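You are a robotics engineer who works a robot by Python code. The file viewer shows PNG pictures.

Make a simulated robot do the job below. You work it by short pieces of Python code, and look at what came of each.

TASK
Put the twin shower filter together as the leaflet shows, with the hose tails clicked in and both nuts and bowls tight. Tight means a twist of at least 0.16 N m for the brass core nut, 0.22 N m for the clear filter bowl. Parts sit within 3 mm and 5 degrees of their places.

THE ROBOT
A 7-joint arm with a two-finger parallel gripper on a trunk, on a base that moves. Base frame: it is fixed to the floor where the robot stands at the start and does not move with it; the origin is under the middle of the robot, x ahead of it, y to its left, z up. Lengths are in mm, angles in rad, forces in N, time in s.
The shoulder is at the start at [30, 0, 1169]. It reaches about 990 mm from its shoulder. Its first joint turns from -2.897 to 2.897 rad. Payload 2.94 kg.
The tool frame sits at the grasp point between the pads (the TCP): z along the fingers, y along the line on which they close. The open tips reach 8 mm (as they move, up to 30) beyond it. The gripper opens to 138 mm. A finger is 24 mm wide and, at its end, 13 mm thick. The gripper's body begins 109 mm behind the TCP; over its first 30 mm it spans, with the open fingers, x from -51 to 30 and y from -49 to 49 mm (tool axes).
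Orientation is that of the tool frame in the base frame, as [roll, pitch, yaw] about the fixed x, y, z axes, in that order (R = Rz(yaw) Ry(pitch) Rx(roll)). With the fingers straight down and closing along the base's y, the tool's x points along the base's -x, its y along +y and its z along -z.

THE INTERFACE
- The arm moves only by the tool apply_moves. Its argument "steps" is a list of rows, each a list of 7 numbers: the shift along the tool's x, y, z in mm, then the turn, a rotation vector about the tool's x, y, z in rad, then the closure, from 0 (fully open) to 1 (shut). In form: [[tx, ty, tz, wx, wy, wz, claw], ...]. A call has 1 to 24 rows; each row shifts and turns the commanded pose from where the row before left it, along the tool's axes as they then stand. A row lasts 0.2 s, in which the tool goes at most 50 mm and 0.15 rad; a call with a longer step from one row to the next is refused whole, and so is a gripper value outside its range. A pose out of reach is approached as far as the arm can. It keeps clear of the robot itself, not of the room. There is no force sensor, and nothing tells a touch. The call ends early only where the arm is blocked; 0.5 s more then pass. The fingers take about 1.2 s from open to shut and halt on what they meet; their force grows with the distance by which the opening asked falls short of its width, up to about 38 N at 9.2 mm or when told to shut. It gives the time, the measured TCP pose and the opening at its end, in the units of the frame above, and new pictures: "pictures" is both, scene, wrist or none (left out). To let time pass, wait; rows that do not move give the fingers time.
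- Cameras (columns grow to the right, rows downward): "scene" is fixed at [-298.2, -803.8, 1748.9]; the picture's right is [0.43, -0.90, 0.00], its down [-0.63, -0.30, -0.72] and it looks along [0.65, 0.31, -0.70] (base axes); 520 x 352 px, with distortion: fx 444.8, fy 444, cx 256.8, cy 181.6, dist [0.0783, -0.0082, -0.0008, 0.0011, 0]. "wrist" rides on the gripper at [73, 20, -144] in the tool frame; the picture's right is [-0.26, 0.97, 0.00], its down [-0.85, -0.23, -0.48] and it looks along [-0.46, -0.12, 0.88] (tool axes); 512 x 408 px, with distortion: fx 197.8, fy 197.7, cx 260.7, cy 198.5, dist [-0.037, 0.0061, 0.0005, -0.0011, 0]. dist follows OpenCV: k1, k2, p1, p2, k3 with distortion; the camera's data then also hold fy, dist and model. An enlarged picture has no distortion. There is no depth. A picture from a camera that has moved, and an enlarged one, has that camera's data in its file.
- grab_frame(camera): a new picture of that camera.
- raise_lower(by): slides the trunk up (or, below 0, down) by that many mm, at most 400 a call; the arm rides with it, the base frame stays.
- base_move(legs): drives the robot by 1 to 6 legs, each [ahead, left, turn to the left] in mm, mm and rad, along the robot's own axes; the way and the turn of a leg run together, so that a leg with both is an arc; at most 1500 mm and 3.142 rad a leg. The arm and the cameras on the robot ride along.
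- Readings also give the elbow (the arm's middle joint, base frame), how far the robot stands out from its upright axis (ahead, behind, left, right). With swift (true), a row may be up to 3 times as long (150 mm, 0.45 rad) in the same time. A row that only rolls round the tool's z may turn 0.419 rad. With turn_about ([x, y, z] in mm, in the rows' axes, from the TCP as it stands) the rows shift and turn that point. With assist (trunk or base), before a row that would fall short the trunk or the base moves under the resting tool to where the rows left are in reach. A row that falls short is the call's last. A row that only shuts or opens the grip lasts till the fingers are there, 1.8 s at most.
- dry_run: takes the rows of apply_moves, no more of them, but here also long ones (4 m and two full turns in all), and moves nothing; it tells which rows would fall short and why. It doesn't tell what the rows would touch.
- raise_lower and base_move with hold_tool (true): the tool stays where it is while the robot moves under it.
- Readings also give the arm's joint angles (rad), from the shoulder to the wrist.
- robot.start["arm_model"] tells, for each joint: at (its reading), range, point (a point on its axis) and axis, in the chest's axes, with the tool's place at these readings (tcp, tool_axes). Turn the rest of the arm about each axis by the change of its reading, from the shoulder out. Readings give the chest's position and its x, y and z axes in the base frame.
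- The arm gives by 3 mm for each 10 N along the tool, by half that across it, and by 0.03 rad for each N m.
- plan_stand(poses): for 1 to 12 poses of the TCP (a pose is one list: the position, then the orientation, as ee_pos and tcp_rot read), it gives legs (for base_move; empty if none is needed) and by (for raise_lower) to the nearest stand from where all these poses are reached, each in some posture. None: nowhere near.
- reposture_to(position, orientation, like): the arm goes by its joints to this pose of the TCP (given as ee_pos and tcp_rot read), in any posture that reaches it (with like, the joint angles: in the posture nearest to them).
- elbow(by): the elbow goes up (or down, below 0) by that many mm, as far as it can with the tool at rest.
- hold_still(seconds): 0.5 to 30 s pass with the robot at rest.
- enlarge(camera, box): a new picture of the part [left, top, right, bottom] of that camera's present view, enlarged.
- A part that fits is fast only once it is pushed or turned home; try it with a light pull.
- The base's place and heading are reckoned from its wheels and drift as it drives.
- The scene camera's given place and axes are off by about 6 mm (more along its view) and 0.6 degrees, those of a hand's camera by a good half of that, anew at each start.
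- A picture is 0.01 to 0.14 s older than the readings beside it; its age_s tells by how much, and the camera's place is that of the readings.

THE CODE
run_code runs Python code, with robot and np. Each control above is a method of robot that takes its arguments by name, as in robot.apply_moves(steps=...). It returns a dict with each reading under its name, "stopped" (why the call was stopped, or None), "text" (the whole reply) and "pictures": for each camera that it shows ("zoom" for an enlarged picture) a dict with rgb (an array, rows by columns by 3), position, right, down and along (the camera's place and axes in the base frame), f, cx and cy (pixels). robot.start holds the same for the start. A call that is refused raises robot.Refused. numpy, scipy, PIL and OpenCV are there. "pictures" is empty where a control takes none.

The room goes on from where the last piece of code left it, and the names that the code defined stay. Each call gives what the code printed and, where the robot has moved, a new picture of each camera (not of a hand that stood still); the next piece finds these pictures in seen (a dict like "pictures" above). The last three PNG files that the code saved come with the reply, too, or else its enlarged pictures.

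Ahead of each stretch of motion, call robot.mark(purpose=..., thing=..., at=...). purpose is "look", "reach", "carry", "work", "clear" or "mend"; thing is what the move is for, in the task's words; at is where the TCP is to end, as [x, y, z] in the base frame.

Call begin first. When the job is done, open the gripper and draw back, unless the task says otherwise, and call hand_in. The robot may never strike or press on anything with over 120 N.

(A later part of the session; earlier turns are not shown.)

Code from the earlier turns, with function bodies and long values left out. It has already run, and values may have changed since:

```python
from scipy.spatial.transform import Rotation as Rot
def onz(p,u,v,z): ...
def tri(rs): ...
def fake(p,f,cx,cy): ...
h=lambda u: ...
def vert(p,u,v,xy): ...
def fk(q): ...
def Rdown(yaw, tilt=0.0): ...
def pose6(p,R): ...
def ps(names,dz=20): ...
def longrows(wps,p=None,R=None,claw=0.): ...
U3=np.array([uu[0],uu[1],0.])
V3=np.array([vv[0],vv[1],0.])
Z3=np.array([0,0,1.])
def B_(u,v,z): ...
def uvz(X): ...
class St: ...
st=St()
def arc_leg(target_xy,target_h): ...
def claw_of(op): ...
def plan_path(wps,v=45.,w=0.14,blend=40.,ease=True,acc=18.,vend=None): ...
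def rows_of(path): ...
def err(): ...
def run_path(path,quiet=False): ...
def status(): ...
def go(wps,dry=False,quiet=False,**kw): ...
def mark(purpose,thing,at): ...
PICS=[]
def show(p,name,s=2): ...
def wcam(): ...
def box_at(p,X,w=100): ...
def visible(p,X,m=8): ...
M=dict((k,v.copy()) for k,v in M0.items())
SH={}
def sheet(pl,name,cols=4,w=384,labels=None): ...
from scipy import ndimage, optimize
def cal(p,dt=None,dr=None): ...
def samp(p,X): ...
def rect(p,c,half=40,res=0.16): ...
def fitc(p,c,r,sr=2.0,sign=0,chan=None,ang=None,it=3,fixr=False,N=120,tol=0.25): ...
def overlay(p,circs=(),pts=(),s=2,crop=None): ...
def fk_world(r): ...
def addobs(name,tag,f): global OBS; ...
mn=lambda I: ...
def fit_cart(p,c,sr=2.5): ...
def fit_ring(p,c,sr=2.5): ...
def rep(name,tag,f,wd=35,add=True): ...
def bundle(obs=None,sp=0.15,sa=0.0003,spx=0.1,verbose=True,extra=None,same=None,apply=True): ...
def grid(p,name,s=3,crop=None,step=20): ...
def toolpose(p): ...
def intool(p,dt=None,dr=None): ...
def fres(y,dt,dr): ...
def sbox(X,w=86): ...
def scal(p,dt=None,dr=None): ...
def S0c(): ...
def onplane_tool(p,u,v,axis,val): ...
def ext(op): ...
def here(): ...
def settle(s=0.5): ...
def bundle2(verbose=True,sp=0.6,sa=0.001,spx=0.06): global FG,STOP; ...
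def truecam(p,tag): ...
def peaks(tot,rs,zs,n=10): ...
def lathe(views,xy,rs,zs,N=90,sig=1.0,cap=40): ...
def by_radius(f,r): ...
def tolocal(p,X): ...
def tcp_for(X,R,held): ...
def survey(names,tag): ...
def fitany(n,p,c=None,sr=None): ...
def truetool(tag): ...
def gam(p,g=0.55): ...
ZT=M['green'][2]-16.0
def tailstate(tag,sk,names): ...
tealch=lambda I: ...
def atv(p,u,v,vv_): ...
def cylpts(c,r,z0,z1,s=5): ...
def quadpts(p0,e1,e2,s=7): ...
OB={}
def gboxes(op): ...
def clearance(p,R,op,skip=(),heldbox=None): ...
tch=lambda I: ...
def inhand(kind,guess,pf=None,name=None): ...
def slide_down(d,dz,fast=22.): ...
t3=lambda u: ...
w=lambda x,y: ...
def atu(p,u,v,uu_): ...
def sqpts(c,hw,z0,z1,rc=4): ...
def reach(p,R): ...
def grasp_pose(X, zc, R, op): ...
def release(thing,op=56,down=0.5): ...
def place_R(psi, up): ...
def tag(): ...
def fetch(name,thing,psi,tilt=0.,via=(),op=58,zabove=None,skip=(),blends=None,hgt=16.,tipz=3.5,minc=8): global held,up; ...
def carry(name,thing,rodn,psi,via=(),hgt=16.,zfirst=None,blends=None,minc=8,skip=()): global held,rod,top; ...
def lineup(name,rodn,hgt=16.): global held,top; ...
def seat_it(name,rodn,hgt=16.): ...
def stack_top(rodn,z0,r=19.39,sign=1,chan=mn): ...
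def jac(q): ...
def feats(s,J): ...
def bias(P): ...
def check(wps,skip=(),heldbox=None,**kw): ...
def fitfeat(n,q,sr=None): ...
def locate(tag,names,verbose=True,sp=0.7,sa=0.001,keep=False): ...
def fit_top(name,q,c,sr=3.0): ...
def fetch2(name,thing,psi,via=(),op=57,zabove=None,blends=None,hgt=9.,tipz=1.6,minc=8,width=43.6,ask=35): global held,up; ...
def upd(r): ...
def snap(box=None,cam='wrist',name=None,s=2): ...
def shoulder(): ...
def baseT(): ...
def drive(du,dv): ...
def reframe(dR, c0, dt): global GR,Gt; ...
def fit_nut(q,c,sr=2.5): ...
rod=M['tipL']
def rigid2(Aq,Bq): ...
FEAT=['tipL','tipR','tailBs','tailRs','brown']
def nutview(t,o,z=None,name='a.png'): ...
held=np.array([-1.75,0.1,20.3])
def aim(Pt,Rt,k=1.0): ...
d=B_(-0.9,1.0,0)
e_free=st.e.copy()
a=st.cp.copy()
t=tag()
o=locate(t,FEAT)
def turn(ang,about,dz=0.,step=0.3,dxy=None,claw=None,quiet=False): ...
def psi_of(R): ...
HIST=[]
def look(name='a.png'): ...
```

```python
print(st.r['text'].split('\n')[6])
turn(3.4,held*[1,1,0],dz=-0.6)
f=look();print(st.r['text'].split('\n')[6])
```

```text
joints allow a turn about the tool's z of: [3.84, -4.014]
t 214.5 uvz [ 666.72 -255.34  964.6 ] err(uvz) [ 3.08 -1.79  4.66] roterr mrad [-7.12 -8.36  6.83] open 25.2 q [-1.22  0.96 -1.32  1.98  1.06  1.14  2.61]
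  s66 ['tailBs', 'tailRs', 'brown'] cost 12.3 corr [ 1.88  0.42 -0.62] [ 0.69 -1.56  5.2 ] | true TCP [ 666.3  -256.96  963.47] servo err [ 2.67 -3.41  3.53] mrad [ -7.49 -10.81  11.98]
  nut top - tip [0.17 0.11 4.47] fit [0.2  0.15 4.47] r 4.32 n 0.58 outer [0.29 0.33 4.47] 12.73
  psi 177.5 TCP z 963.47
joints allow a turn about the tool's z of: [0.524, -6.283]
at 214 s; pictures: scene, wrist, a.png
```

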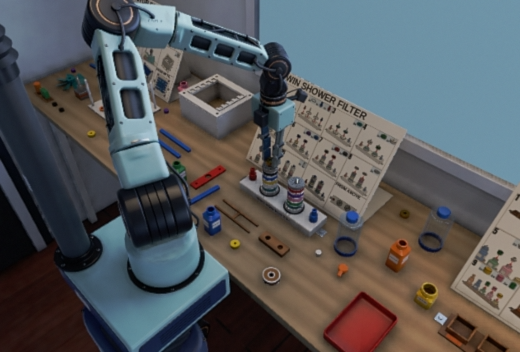

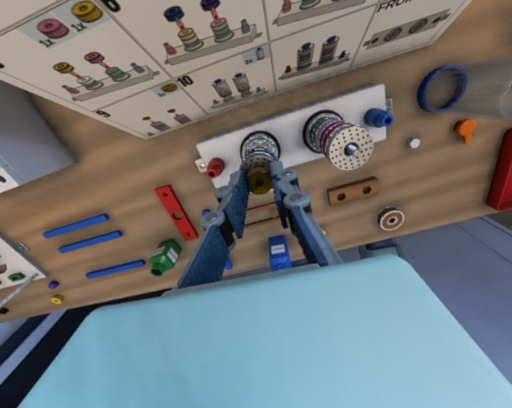

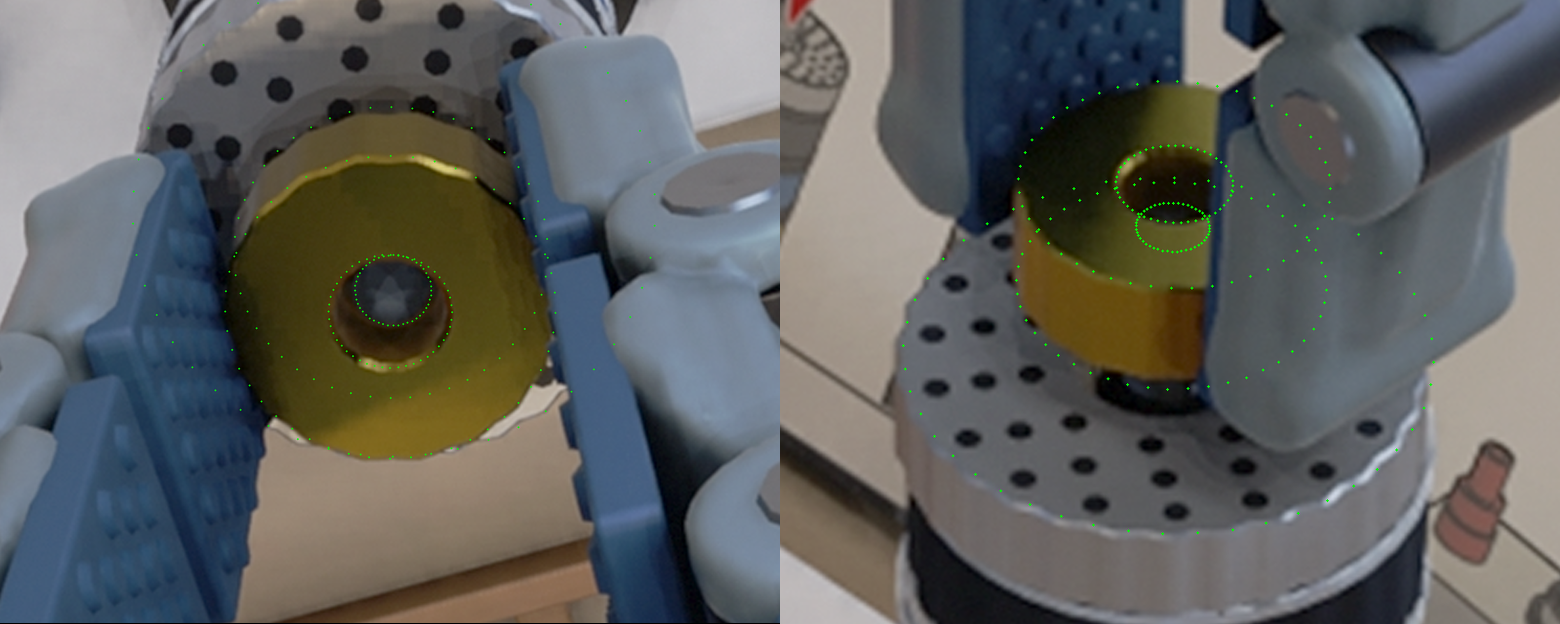

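```python
def nut_top_z():
    return st.tp[2]-held[2]
def rewind(ang,ztop,op=36,tipbelow=8.5,width=25.6,ask=19,e0=None):
    # open, turn back, end centred on the rod with the tips tipbelow under the part's top
    e0=st.e*[1,1,0]+[0,0,1.9] if e0 is None else e0
    P=np.r_[rod[:2],ztop-tipbelow+ext(width)]-e0;d=P-st.cp
    run_path([(st.cp+[0,0,d[2]*0.5],st.cR,st.claw),(st.cp+[0,0,d[2]*0.5],st.cR,claw_of(op))],quiet=True)
    d=P-st.cp;turn(-ang,np.zeros(3),dz=d[2],dxy=d*[1,1,0],step=0.4)
ztop=nut_top_z();print(ztop-rod[2])
rewind(6.2,ztop)
t=tag();o=locate(t,FEAT);held=st.tR.T@(np.r_[rod[:2],ztop]-st.tp);print('nut in tool',held);f,q,p2=nutview(t,o)
```

```text
4.4851095823181595
t 218.9 uvz [ 664.47 -253.82  964.  ] err(uvz) [ 2.62 -0.13  0.69] roterr mrad [-6.05 -5.55 11.02] open 35.6 q [-0.27  0.44  0.01  1.98 -0.01  0.71 -2.74]
  s67 ['tipR', 'tailBs', 'tailRs', 'brown'] cost 14.3 corr [ 0.24 -1.23  0.16] [ 0.2  -0.37 -7.61] | true TCP [ 663.67 -256.76  964.8 ] servo err [ 1.83 -3.07  1.49] mrad [-8.03 -5.63  4.56]
nut in tool [ 0.85  0.22 21.64]
  nut top - tip [0.   0.   4.49] fit [ 0.03 -0.1   4.49] r 4.35 n 0.63 outer [ 0.1  -0.04  4.49] 12.71
at 219 s; pictures: scene, wrist, a.png
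```

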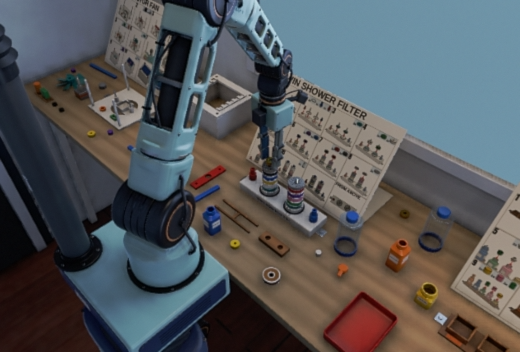

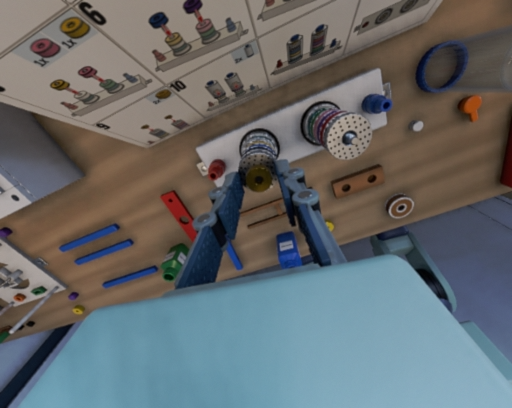

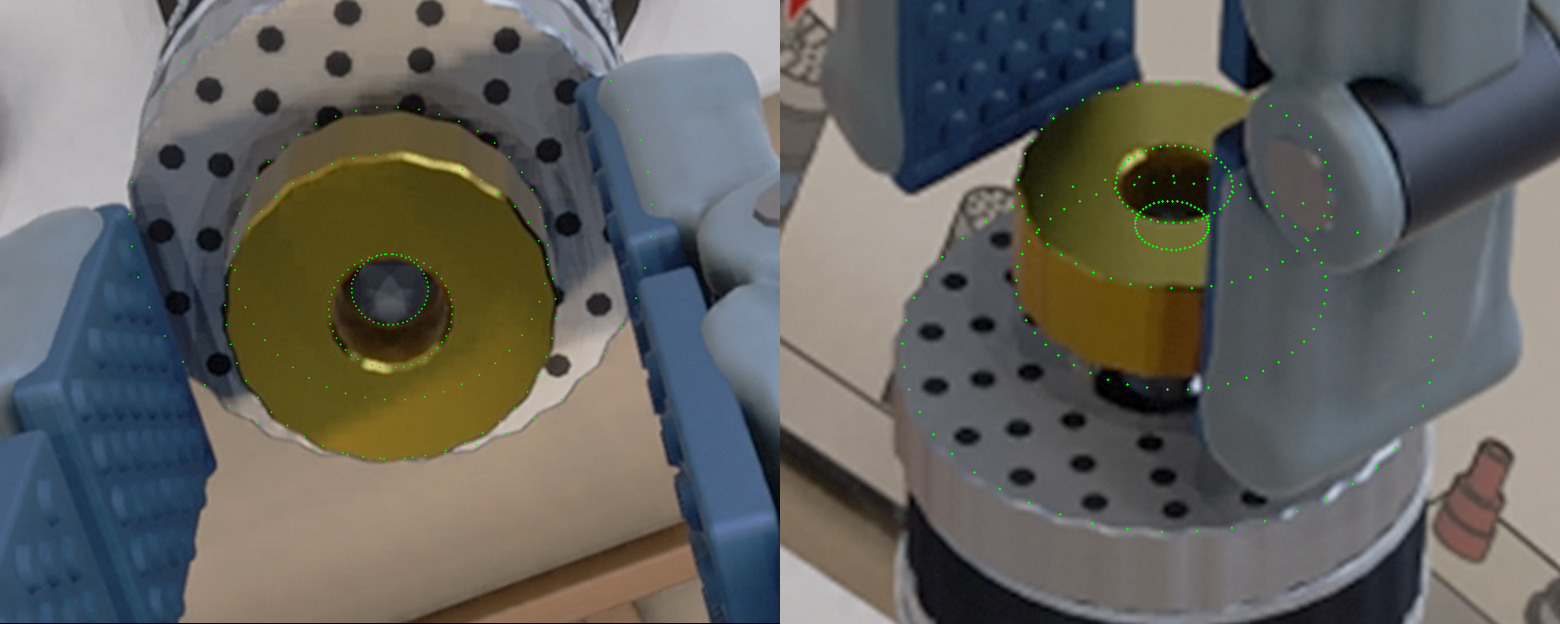

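```python
SA=np.array([0.0012,0.0012,0.004])
_loc=locate
def locate(tag,names,verbose=True,sp=0.8,sa=None,keep=False): return _loc(tag,names,verbose,sp,SA if sa is None else sa)
c=st.cp+st.tR@np.array([0.6,0.2,0])
run_path([(c,st.cR,claw_of(32)),(c,st.cR,claw_of(19))],quiet=True)
held=np.array([0.2,0,21.6])
turn(6.2,held*[1,1,0],dz=-2.9,step=0.32)
f=look()
```

```text
t 224.3 uvz [ 664.68 -255.87  963.  ] err(uvz) [ 2.26 -1.89  2.59] roterr mrad [ -7.21 -10.37  10.82] open 25.4 q [-1.23  0.96 -1.32  1.99  1.07  1.14  2.61]
  s68 ['tailBs', 'tailRs', 'brown'] cost 4.2 corr [-0.61 -0.02  0.33] [-0.49  1.93  8.43] | true TCP [ 663.78 -256.93  963.56] servo err [ 1.37 -2.95  3.15] mrad [-7.9  -8.7  16.95]
  nut top - tip [-0.44  0.15  3.28] fit [0.06 0.04 3.28] r 4.31 n 0.65 outer [0.13 0.19 3.28] 12.76
  psi 177.7 TCP z 963.56
at 224 s; pictures: scene, wrist, a.png
```

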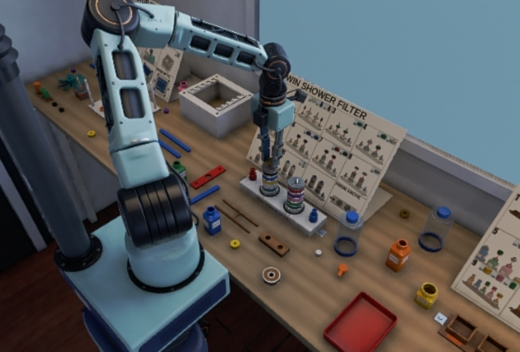

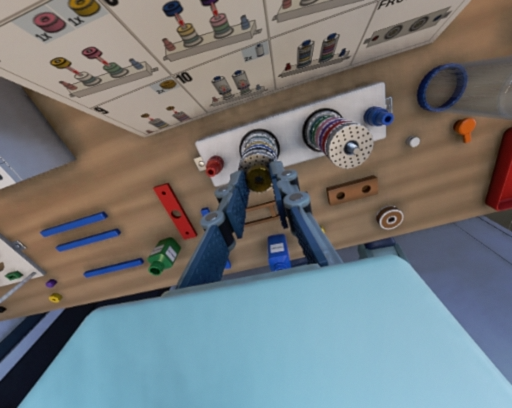

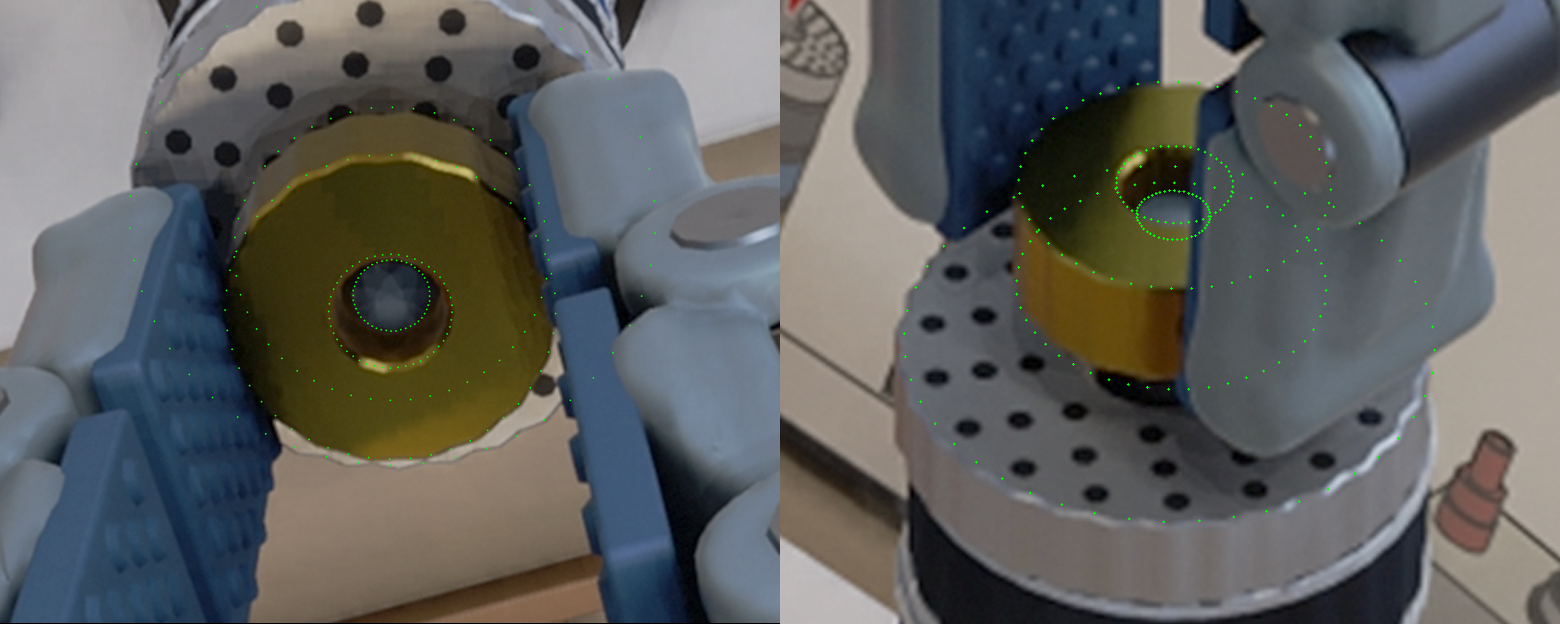

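```python
yel=lambda I:I[...,0]+I[...,1]-2*I[...,2]
def nut_z_scene(q,z0):
    # near edge of the top face, on the rod's axis
    best=[];a=np.radians(np.linspace(150,215,30));D=np.cos(a)[:,None]*U3+np.sin(a)[:,None]*V3
    zs=np.arange(z0-14,z0+3,0.05);I=samp(q,np.r_[rod[:2],0]+12.75*D[:,None]+zs[None,:,None]*Z3)
    g=ndimage.gaussian_filter1d(yel(I).mean(0),4,order=1);lo=zs<z0-6
    g2=ndimage.gaussian_filter1d((I[...,0]-I[...,1]).mean(0),4,order=1)
    return zs[lo][g[lo].argmax()]-rod[2],zs[~lo][g2[~lo].argmin()]-rod[2]
def flute(p,hl):
    q=intool(p);a=np.linspace(0,2*np.pi,720,endpoint=False);rr=np.arange(11.5,13.8,0.03)
    I=samp(q,hl+np.c_[np.cos(a),np.sin(a),0*a][:,None]*rr[None,:,None]);g=np.linalg.norm(ndimage.gaussian_filter1d(I,3,axis=1,order=1),axis=2);r_=rr[g.argmax(1)]
    ok=(np.abs(np.sin(a))<0.85)&(np.cos(a)<0);base=np.c_[np.ones(720),np.cos(a),np.sin(a)];out=[]
    for n in range(10,30):
        A_=np.c_[base,np.cos(n*a),np.sin(n*a)][ok];w_=np.linalg.lstsq(A_,r_[ok],rcond=None)[0];out.append((np.hypot(w_[3],w_[4]),n,np.degrees(np.arctan2(w_[4],w_[3]))/n))
    return out
ts=sorted({p['t'] for p in PICS if p['t']>206})
for tt,z0,hl in zip(ts,[19,8.4,6.8,5.7,4.5,4.5,3.3],[[-1.75,.1,20.3]]*5+[[0.85,0.2,21.64],[0.65,0,21.6]]):
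    sp_=[p for p in PICS if p['t']==tt and p['cam']=='scene'][-1];wp_=[p for p in PICS if p['t']==tt and p['cam']=='wrist'][-1]
    fl=flute(wp_,np.array(hl));print(tt,np.round(nut_z_scene(scal(sp_),rod[2]+z0),2),np.round(max(fl),2),np.round(fl[10],2))
```

```text
206.4 [ 9.15 18.8 ] [ 0.15 18.    4.47] [ 0.06 20.    3.03]
207.8 [-2.45  6.75] [ 0.14 18.    4.18] [ 0.05 20.    3.22]
208.6 [-4.05  5.3 ] [ 0.15 18.    4.27] [ 0.04 20.    2.42]
211.3 [-4.45  4.8 ] [ 0.2  17.   -3.07] [ 0.02 20.    3.98]
214.5 [-5.15  4.2 ] [ 0.12 19.   -3.99] [ 0.08 20.    5.05]
218.9 [-5.15  4.15] [ 0.1  18.   -0.28] [ 0.05 20.   -0.52]
224.3 [-6.55  2.85] [ 0.1  18.    2.28] [ 0.05 20.    1.71]
at 224 s; pictures: none, as the robot has not moved
```

```python
E0=B_(1.8,-3.1,1.5)
def nut_height():
    q=scal(snap(sbox(np.r_[rod[:2],ztop-10],45),cam='scene'));b_,t_=nut_z_scene(q,ztop);return rod[2]+(b_+9.35+t_)/2
def stroke(ang=6.2,back=6.2,ask=19,pitch=1.25,step=0.4):
    global ztop,held
    rewind(back,ztop,e0=E0)
    run_path([(st.cp,st.cR,claw_of(ask))],quiet=True)
    held=np.array([0,0,22.0])
    turn(ang,np.zeros(3),dz=-pitch*ang/6.283-0.3,step=step)
    z=nut_height();print('  nut top %.2f above tip, sank %.2f'%(z-rod[2],ztop-z));ztop=z
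ztop=rod[2]+2.85;print(nut_height()-rod[2])
stroke()
f=look()
```

```text
2.824999999991519
t 228.7 uvz [ 664.71 -255.96  965.5 ] err(uvz) [ 2.   -1.97  3.43] roterr mrad [-11.57  -7.85  15.02] open 35.5 q [-0.29  0.44 -0.02  1.98  0.01  0.72 -2.75]
t 233.3 uvz [ 664.27 -255.91  963.7 ] err(uvz) [ 1.55 -1.92  3.16] roterr mrad [-5.06 -7.47  8.83] open 25.6 q [-1.23  0.97 -1.33  1.98  1.07  1.15  2.6 ]
  nut top 1.60 above tip, sank 1.25
  s69 ['tipL', 'tailBs', 'tailRs', 'brown'] cost 6.6 corr [ 0.26  1.52 -0.67] [-0.13  0.42 13.55] | true TCP [ 664.42 -257.2   964.94] servo err [ 1.71 -3.21  4.4 ] mrad [-4.47 -8.6  18.67]
  nut top - tip [ 0.   -0.04  4.26] fit [ 1.02 -0.36  4.26] r 4.26 n 0.68 outer [ 1.13 -0.2   4.26] 12.58
  psi 177.8 TCP z 964.94
at 233 s; pictures: scene, wrist, a.png
```

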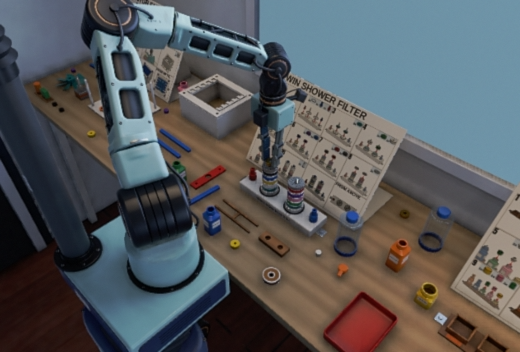

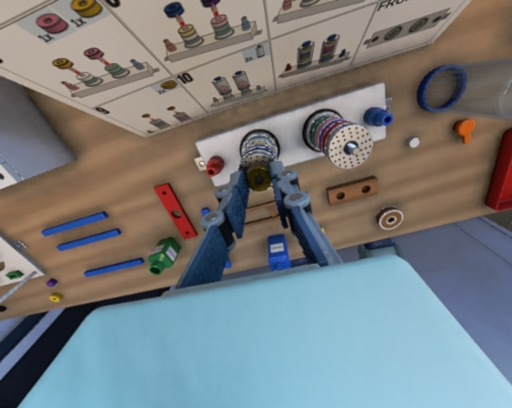

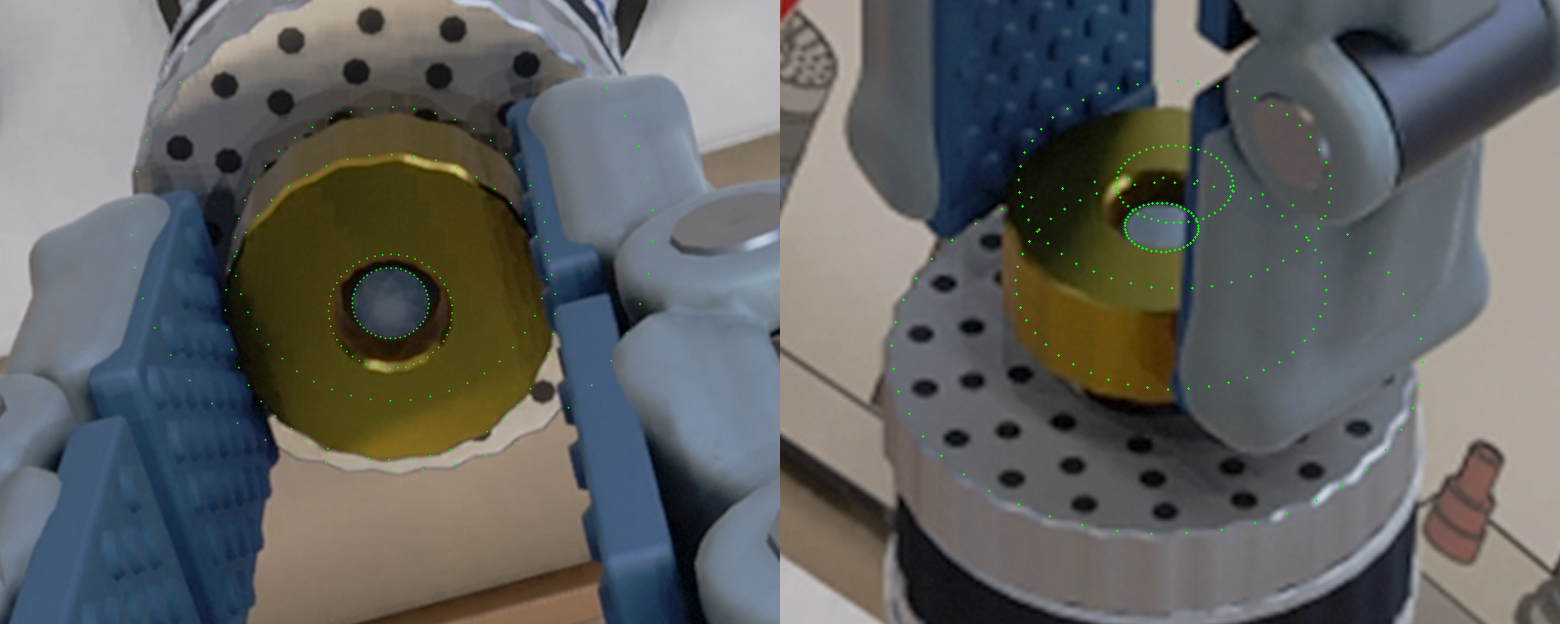

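```python
E0=B_(1.8,-3.1,3.0)
stroke(ang=2.9)
held=st.R.T@Z3*0+np.array([0,0,st.p[2]+0.8-ztop]);f=look()
```

```text
t 237.8 uvz [ 666.07 -255.9   963.4 ] err(uvz) [ 3.36 -1.9   4.08] roterr mrad [-9.93 -3.    9.04] open 35.5 q [-0.3   0.45 -0.02  1.98  0.01  0.71 -2.75]
t 240.7 uvz [ 663.76 -255.99  962.8 ] err(uvz) [ 1.05 -1.99  4.35] roterr mrad [-8.2  -3.38  2.85] open 26.0 q [-0.85  0.55 -0.7   1.98  0.5   0.79 -0.26]
  nut top 1.12 above tip, sank 0.48
  s70 ['tipL', 'tipR', 'tailBs', 'tailRs'] cost 12.5 corr [-0.14 -3.96 -0.96] [-1.43  0.3  11.65] | true TCP [ 664.25 -257.13  963.  ] servo err [ 1.54 -3.13  4.55] mrad [-7.64 -1.67 13.28]
  nut top - tip [-0.33 -0.03  0.52] fit [ 0.56 -0.07  0.52] r 4.82 n 0.83 outer [ 0.42 -0.06  0.52] 12.71
  psi 6.6 TCP z 963.00
at 241 s; pictures: scene, wrist, a.png
```

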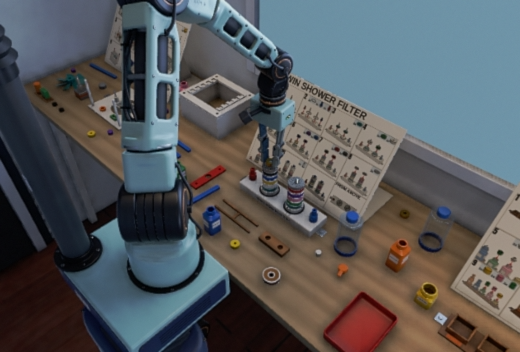

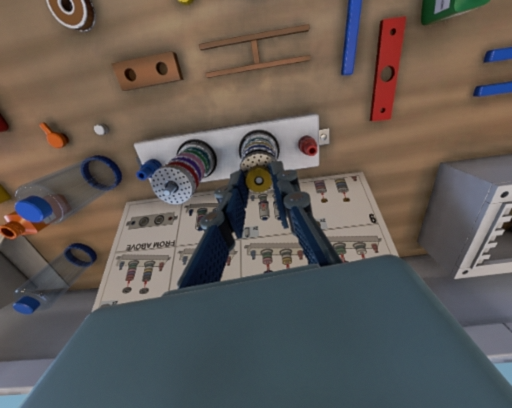

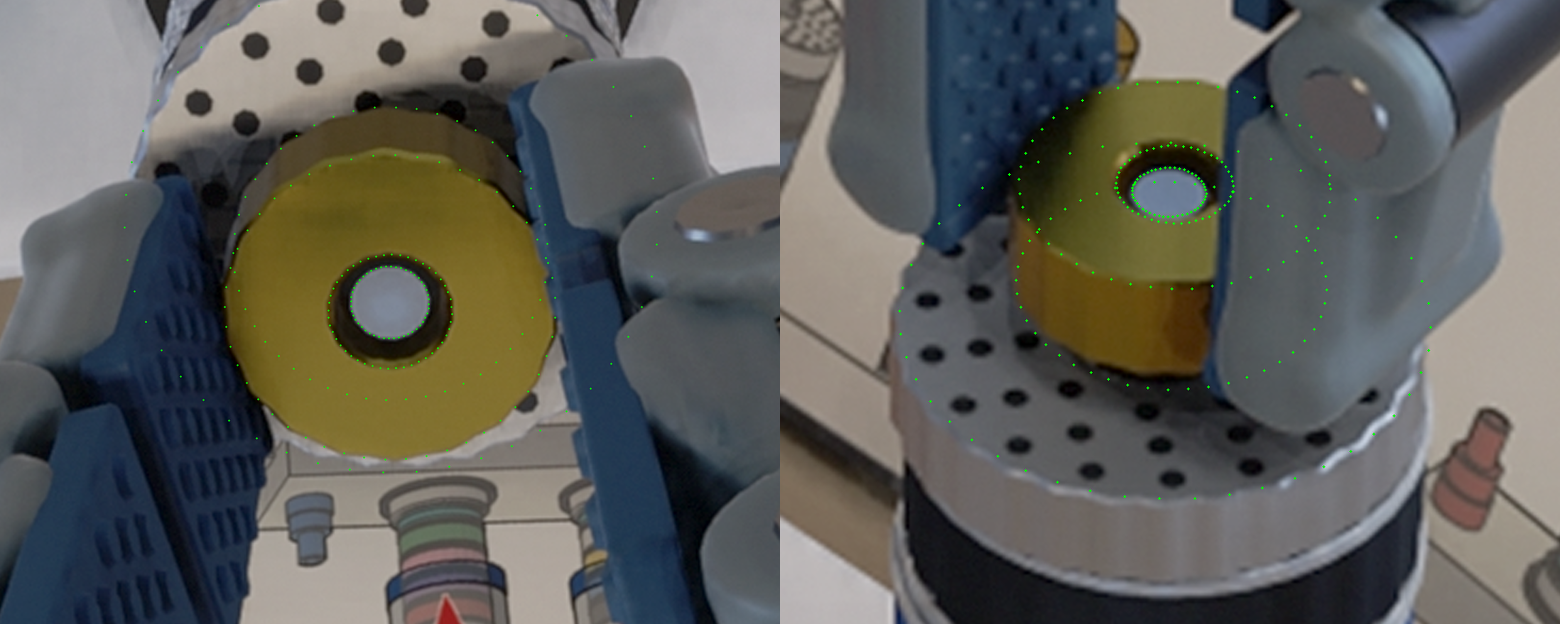

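```python
pA=[p for p in PICS if p['cam']=='wrist'][-1]
turn(3.3,np.zeros(3),dz=-0.4,step=0.3)
z=nut_height();print('  nut top %.2f above tip, sank %.2f'%(z-rod[2],ztop-z));ztop=z
held=np.array([0,0,st.p[2]+0.5-ztop]);f=look()
pB=[p for p in PICS if p['cam']=='wrist'][-1]
sheet([gam(pA),gam(pB)],'b.png',cols=2,w=780)
```

```text
t 243.6 uvz [ 665.61 -256.38  960.9 ] err(uvz) [ 2.89 -2.39  2.85] roterr mrad [ -9.5  -12.24   8.81] open 26.0 q [-1.23  0.98 -1.33  1.99  1.09  1.15  2.6 ]
  nut top 0.55 above tip, sank 0.58
  s71 ['tipL', 'tipR', 'tailBs', 'tailRs', 'brown'] cost 8.0 corr [ 0.68  0.42 -0.59] [2.49 3.32 3.66] | true TCP [ 664.62 -257.08  962.22] servo err [ 1.9  -3.09  4.18] mrad [-5.2  -9.78 12.71]
  nut top - tip [0.22 0.06 1.37] fit [ 0.39 -0.09  1.37] r 4.30 n 0.62 outer [0.46 0.06 1.37] 12.68
  psi 177.5 TCP z 962.22
at 244 s; pictures: scene, wrist, a.png, b.png
```

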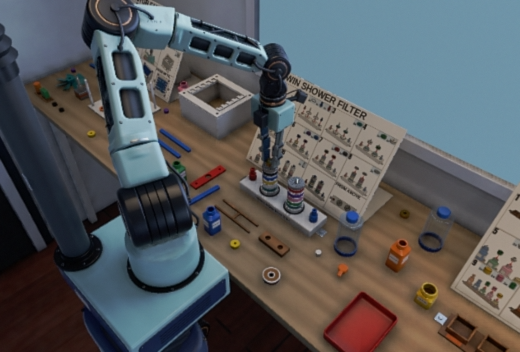

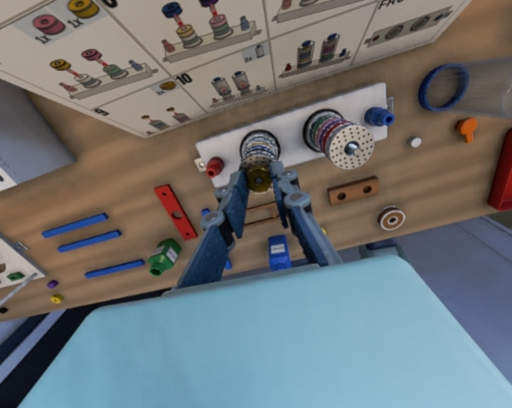

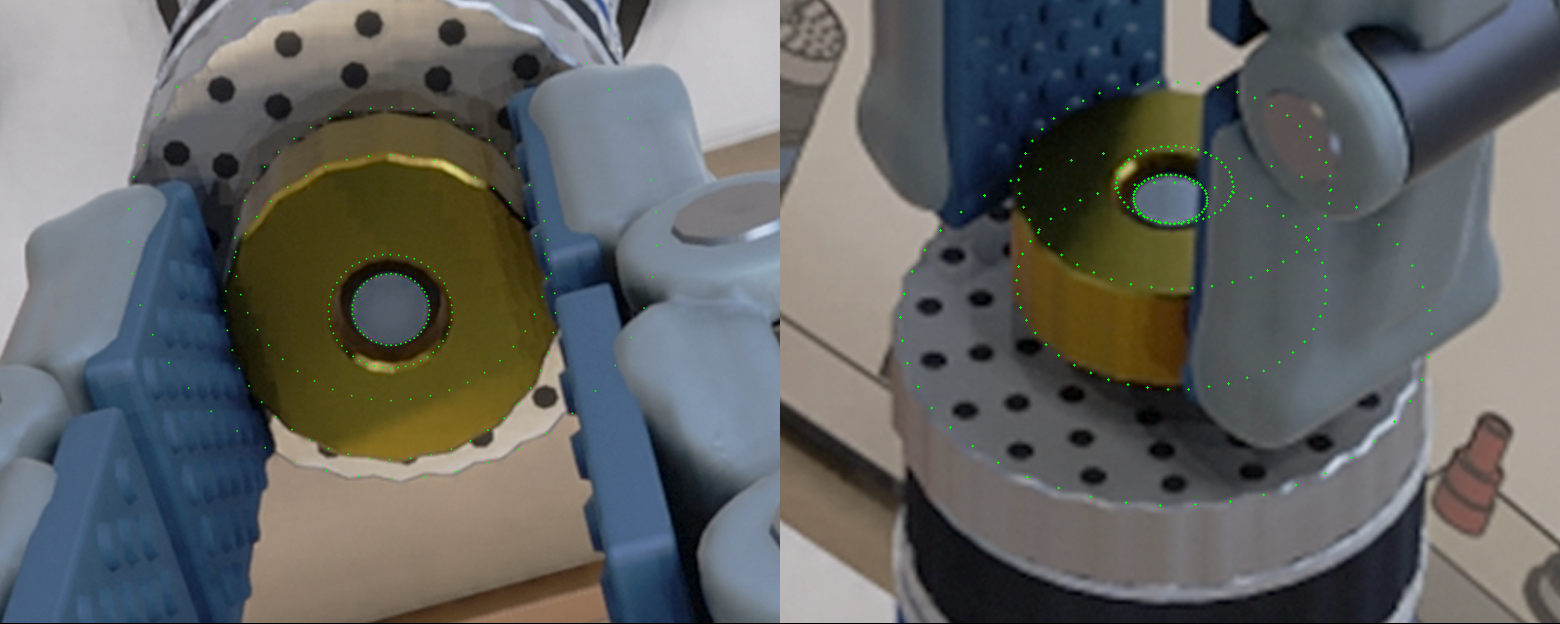

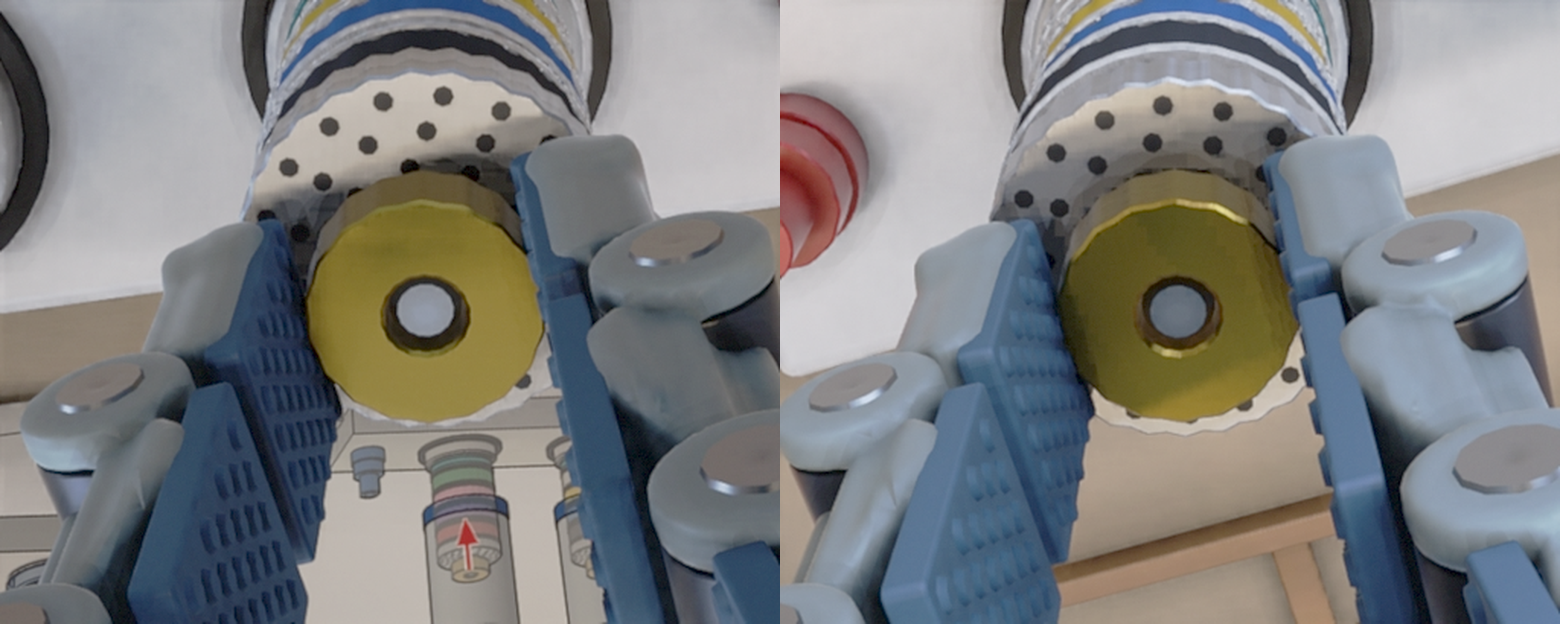

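```python
def wpic():
    pf=snap();return snap(box_at(cal(pf),pf['tp']+pf['tR']@np.array([0,0,22.]),86))
def flute18(p):
    X=p['tp']+p['tR']@np.array([0,0,23.]);g=fitc(p,X,12.7,sr=2.0,sign=-1,chan=yel,tol=0.35);hl=tolocal(p,g['c'])
    q=intool(p);a=np.linspace(0,2*np.pi,720,endpoint=False);rr=g['r']+np.arange(-0.9,0.9,0.02)
    I=samp(q,hl+np.c_[np.cos(a),np.sin(a),0*a][:,None]*rr[None,:,None]);gg=-ndimage.gaussian_filter1d(yel(I),4,axis=1,order=1);r_=rr[gg.argmax(1)]
    ok=(np.abs(np.sin(a))<0.8)&(np.cos(a)<0);A_=np.c_[np.ones(720),np.cos(a),np.sin(a),np.cos(18*a),np.sin(18*a)][ok]
    w_=optimize.least_squares(lambda w:A_@w-r_[ok],np.array([12.7,0,0,0,0.]),loss='cauchy',f_scale=0.1).x
    return round(float(np.hypot(w_[3],w_[4])),2),round(float(np.degrees(np.arctan2(w_[4],w_[3]))/18),1)
print(flute18(pA),flute18(pB))
def half(ang,step=0.35,pitch=1.25):
    global ztop
    turn(ang,np.zeros(3),dz=-pitch*ang/6.283,step=step)
    z=nut_height();p=wpic();print('  nut top %.2f above tip, sank %.2f of %.2f'%(z-rod[2],ztop-z,pitch*ang/6.283),'flutes',flute18(p));s_=ztop-z;ztop=z;return s_,p
rewind(6.2,ztop,e0=E0);run_path([(st.cp,st.cR,claw_of(19))],quiet=True);p0=wpic();print('flutes',flute18(p0))
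s1_,p1=half(2.9)
sheet([gam(p0),gam(p1)],'b.png',cols=2,w=780)
```

```text
(0.11, -6.7) (0.11, -6.6)
t 248.0 uvz [ 665.4  -255.82  962.  ] err(uvz) [ 2.69 -1.82  3.73] roterr mrad [-8.22 -5.25  8.03] open 36.0 q [-0.29  0.45 -0.02  1.98  0.01  0.71 -2.75]
flutes (0.1, 8.3)
t 251.2 uvz [ 664.09 -255.12  962.6 ] err(uvz) [ 1.38 -1.13  4.9 ] roterr mrad [-3.31 -9.92  4.82] open 26.2 q [-0.85  0.55 -0.7   1.99  0.51  0.78 -0.27]
  nut top 0.42 above tip, sank 0.13 of 0.58 flutes (0.12, -0.2)
at 251 s; pictures: scene, wrist, b.png
```

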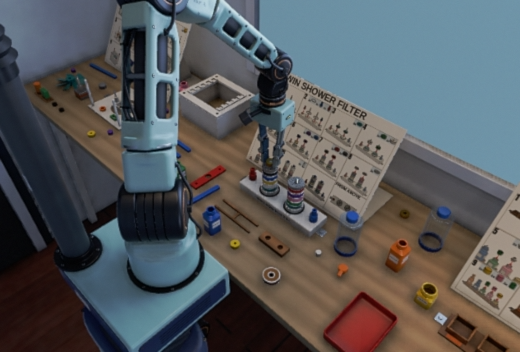

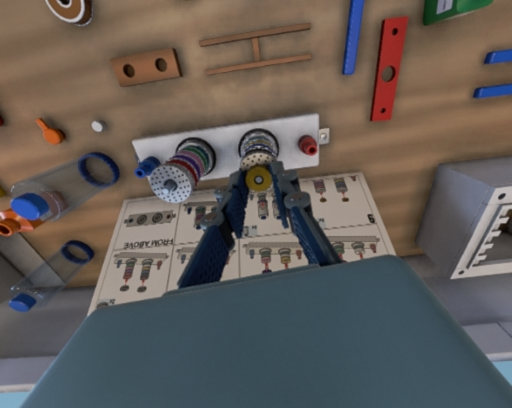

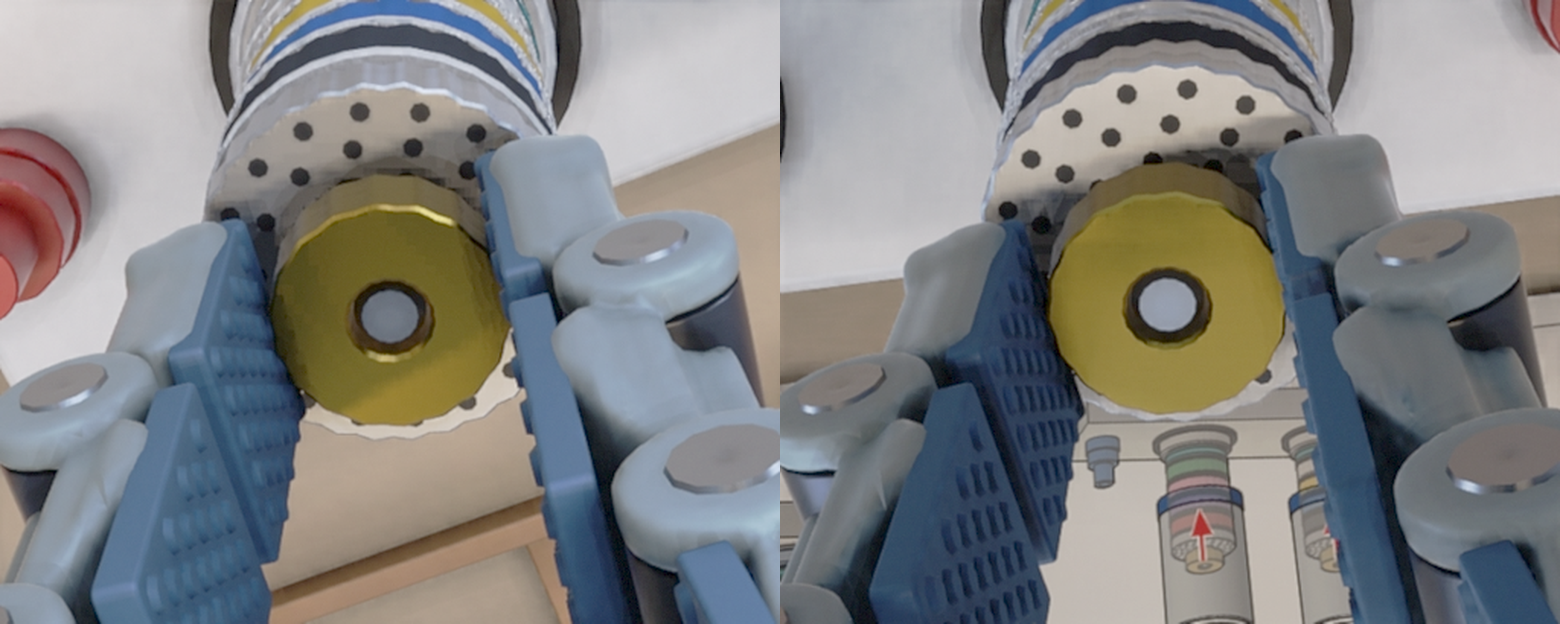

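```python
def state(label,fl=flute18,hold=True):
    q_=st.q.copy();ea=err()[1][2]
    if hold: settle()
    t=tag();o=locate(t,FEAT,verbose=False,sp=1.5,sa=np.array([0.002,0.002,0.02]));p=wpic();ph=fl(p) if fl else None
    print(label,'q7 %.3f -> %.3f'%(q_[6],st.q[6]),'read yaw err %.1f -> %.1f'%(ea*1000,err()[1][2]*1000),'true yaw err %.1f'%(st.ea[2]*1000),'psi %.2f'%psi_of(st.tR),'flutes',ph,'open',st.open,[n for n,f in o['fs']],'pos err',uvz(st.e))
    return p
pa_=state('rest')
run_path([(st.cp,st.cR,1.0)],quiet=True)
pb_=state('squeezed',hold=False)
turn(0.25,np.zeros(3),step=0.06,quiet=True)
pc_=state('twisted',hold=False)
pd_=state('held')
sheet([gam(pa_),gam(pb_),gam(pc_),gam(pd_)],'b.png',cols=2,w=640)
```

```text
rest q7 -0.274 -> -0.272 read yaw err 4.8 -> 4.8 true yaw err 6.0 psi 6.19 flutes (0.13, -1.2) open 26.2 ['tipL', 'tailRs'] pos err [ 1.92 -3.17  4.83]
squeezed q7 -0.269 -> -0.269 read yaw err 4.8 -> 4.8 true yaw err 6.5 psi 6.22 flutes (0.12, -1.1) open 26.2 ['tipL', 'tipR', 'tailBs', 'tailRs'] pos err [ 2.22 -3.12  4.48]
twisted q7 -0.068 -> -0.068 read yaw err 17.8 -> 17.8 true yaw err 30.2 psi -6.75 flutes (0.12, 5.7) open 25.4 ['tipL', 'tipR', 'tailBs', 'tailRs', 'brown'] pos err [ 1.82 -3.28  4.16]
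held q7 -0.068 -> -0.066 read yaw err 17.8 -> 17.8 true yaw err 19.5 psi -7.36 flutes (0.12, 5.1) open 25.4 ['tipL', 'tipR', 'tailBs', 'tailRs', 'brown'] pos err [ 1.92 -3.3   4.16]
at 254 s; pictures: scene, wrist, b.png
```

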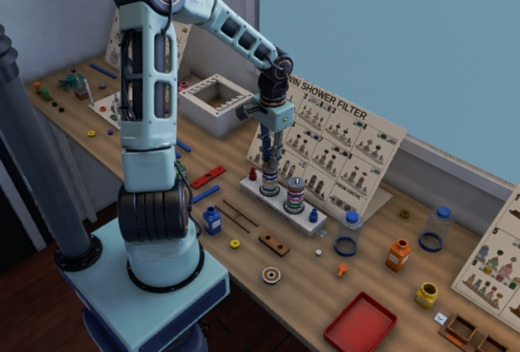

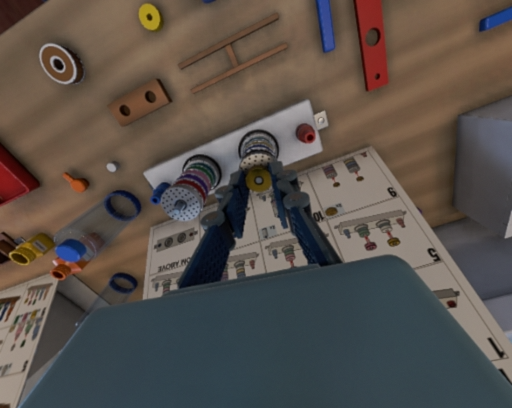

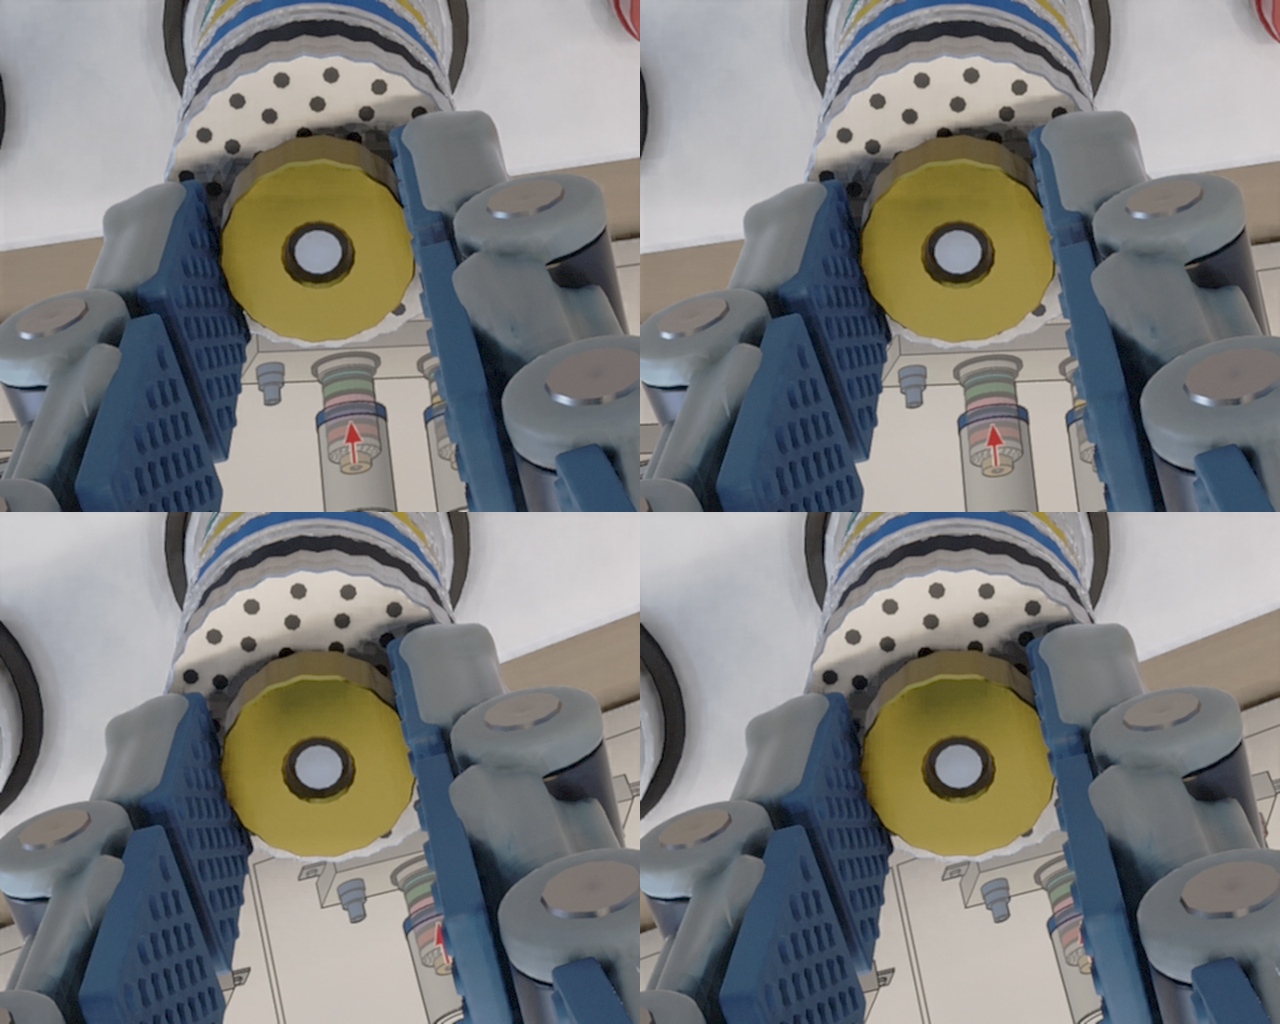

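```python
mark('clear','brass core nut',st.cp+[0,0,40])
run_path([(st.cp,st.cR,claw_of(38))],quiet=True)
pe_=state('open',hold=False)
ZNUT=nut_height();print('nut top',ZNUT-rod[2])
OB['stackL']=np.vstack([cylpts(M['tipL'],22.3,841,925),cylpts(M['tipL'],13,925,940)]);OB['stackR']=cylpts(M['tipR'],22.3,841,925)
full=cal(SH['s70']['full']);grid(SH['s70']['full'],'a.png',6,(0,280,200,408),step=10)
grid(SH['s23']['full'],'b.png',4,(300,130,512,408),step=10)
for y in range(-60,46,10):
    R=Rdown(np.radians(y));P=np.r_[M['nutR'][:2],ZT+35];print(y,clearance(P,R,38,skip=('nutR',)),clearance(P,R,38,skip=('nutR','wall')),round(reach(P,R)))
```

```text
open q7 -0.054 -> -0.054 read yaw err 10.8 -> 10.8 true yaw err 11.1 psi -7.84 flutes (0.12, 4.8) open 38.5 ['tipL', 'tipR', 'tailBs', 'tailRs', 'brown'] pos err [ 2.67 -4.41  4.15]
nut top 0.2749999999597321
-60 (0.0, 'leaflet', 1) (0.0, 'leaflet', 1) 668
-50 (0.0, 'leaflet', 1) (0.0, 'leaflet', 1) 668
-40 (0.0, 'leaflet', 1) (0.0, 'leaflet', 1) 668
-30 (0.0, 'leaflet', 1) (0.0, 'leaflet', 1) 668
-20 (3.5, 'leaflet', 1) (3.5, 'leaflet', 1) 668
-10 (10.6, 'leaflet', 0) (10.6, 'leaflet', 0) 668
0 (14.9, 'leaflet', 0) (14.9, 'leaflet', 0) 668
10 (15.3, 'wall', 0) (15.5, 'leaflet', 0) 668
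20 (11.2, 'wall', 0) (13.6, 'leaflet', 0) 668
30 (6.1, 'wall', 0) (7.5, 'leaflet', 3) 668
40 (3.1, 'wall', 0) (4.8, 'leaflet', 3) 668
at 255 s; pictures: scene, wrist, a.png, b.png
```

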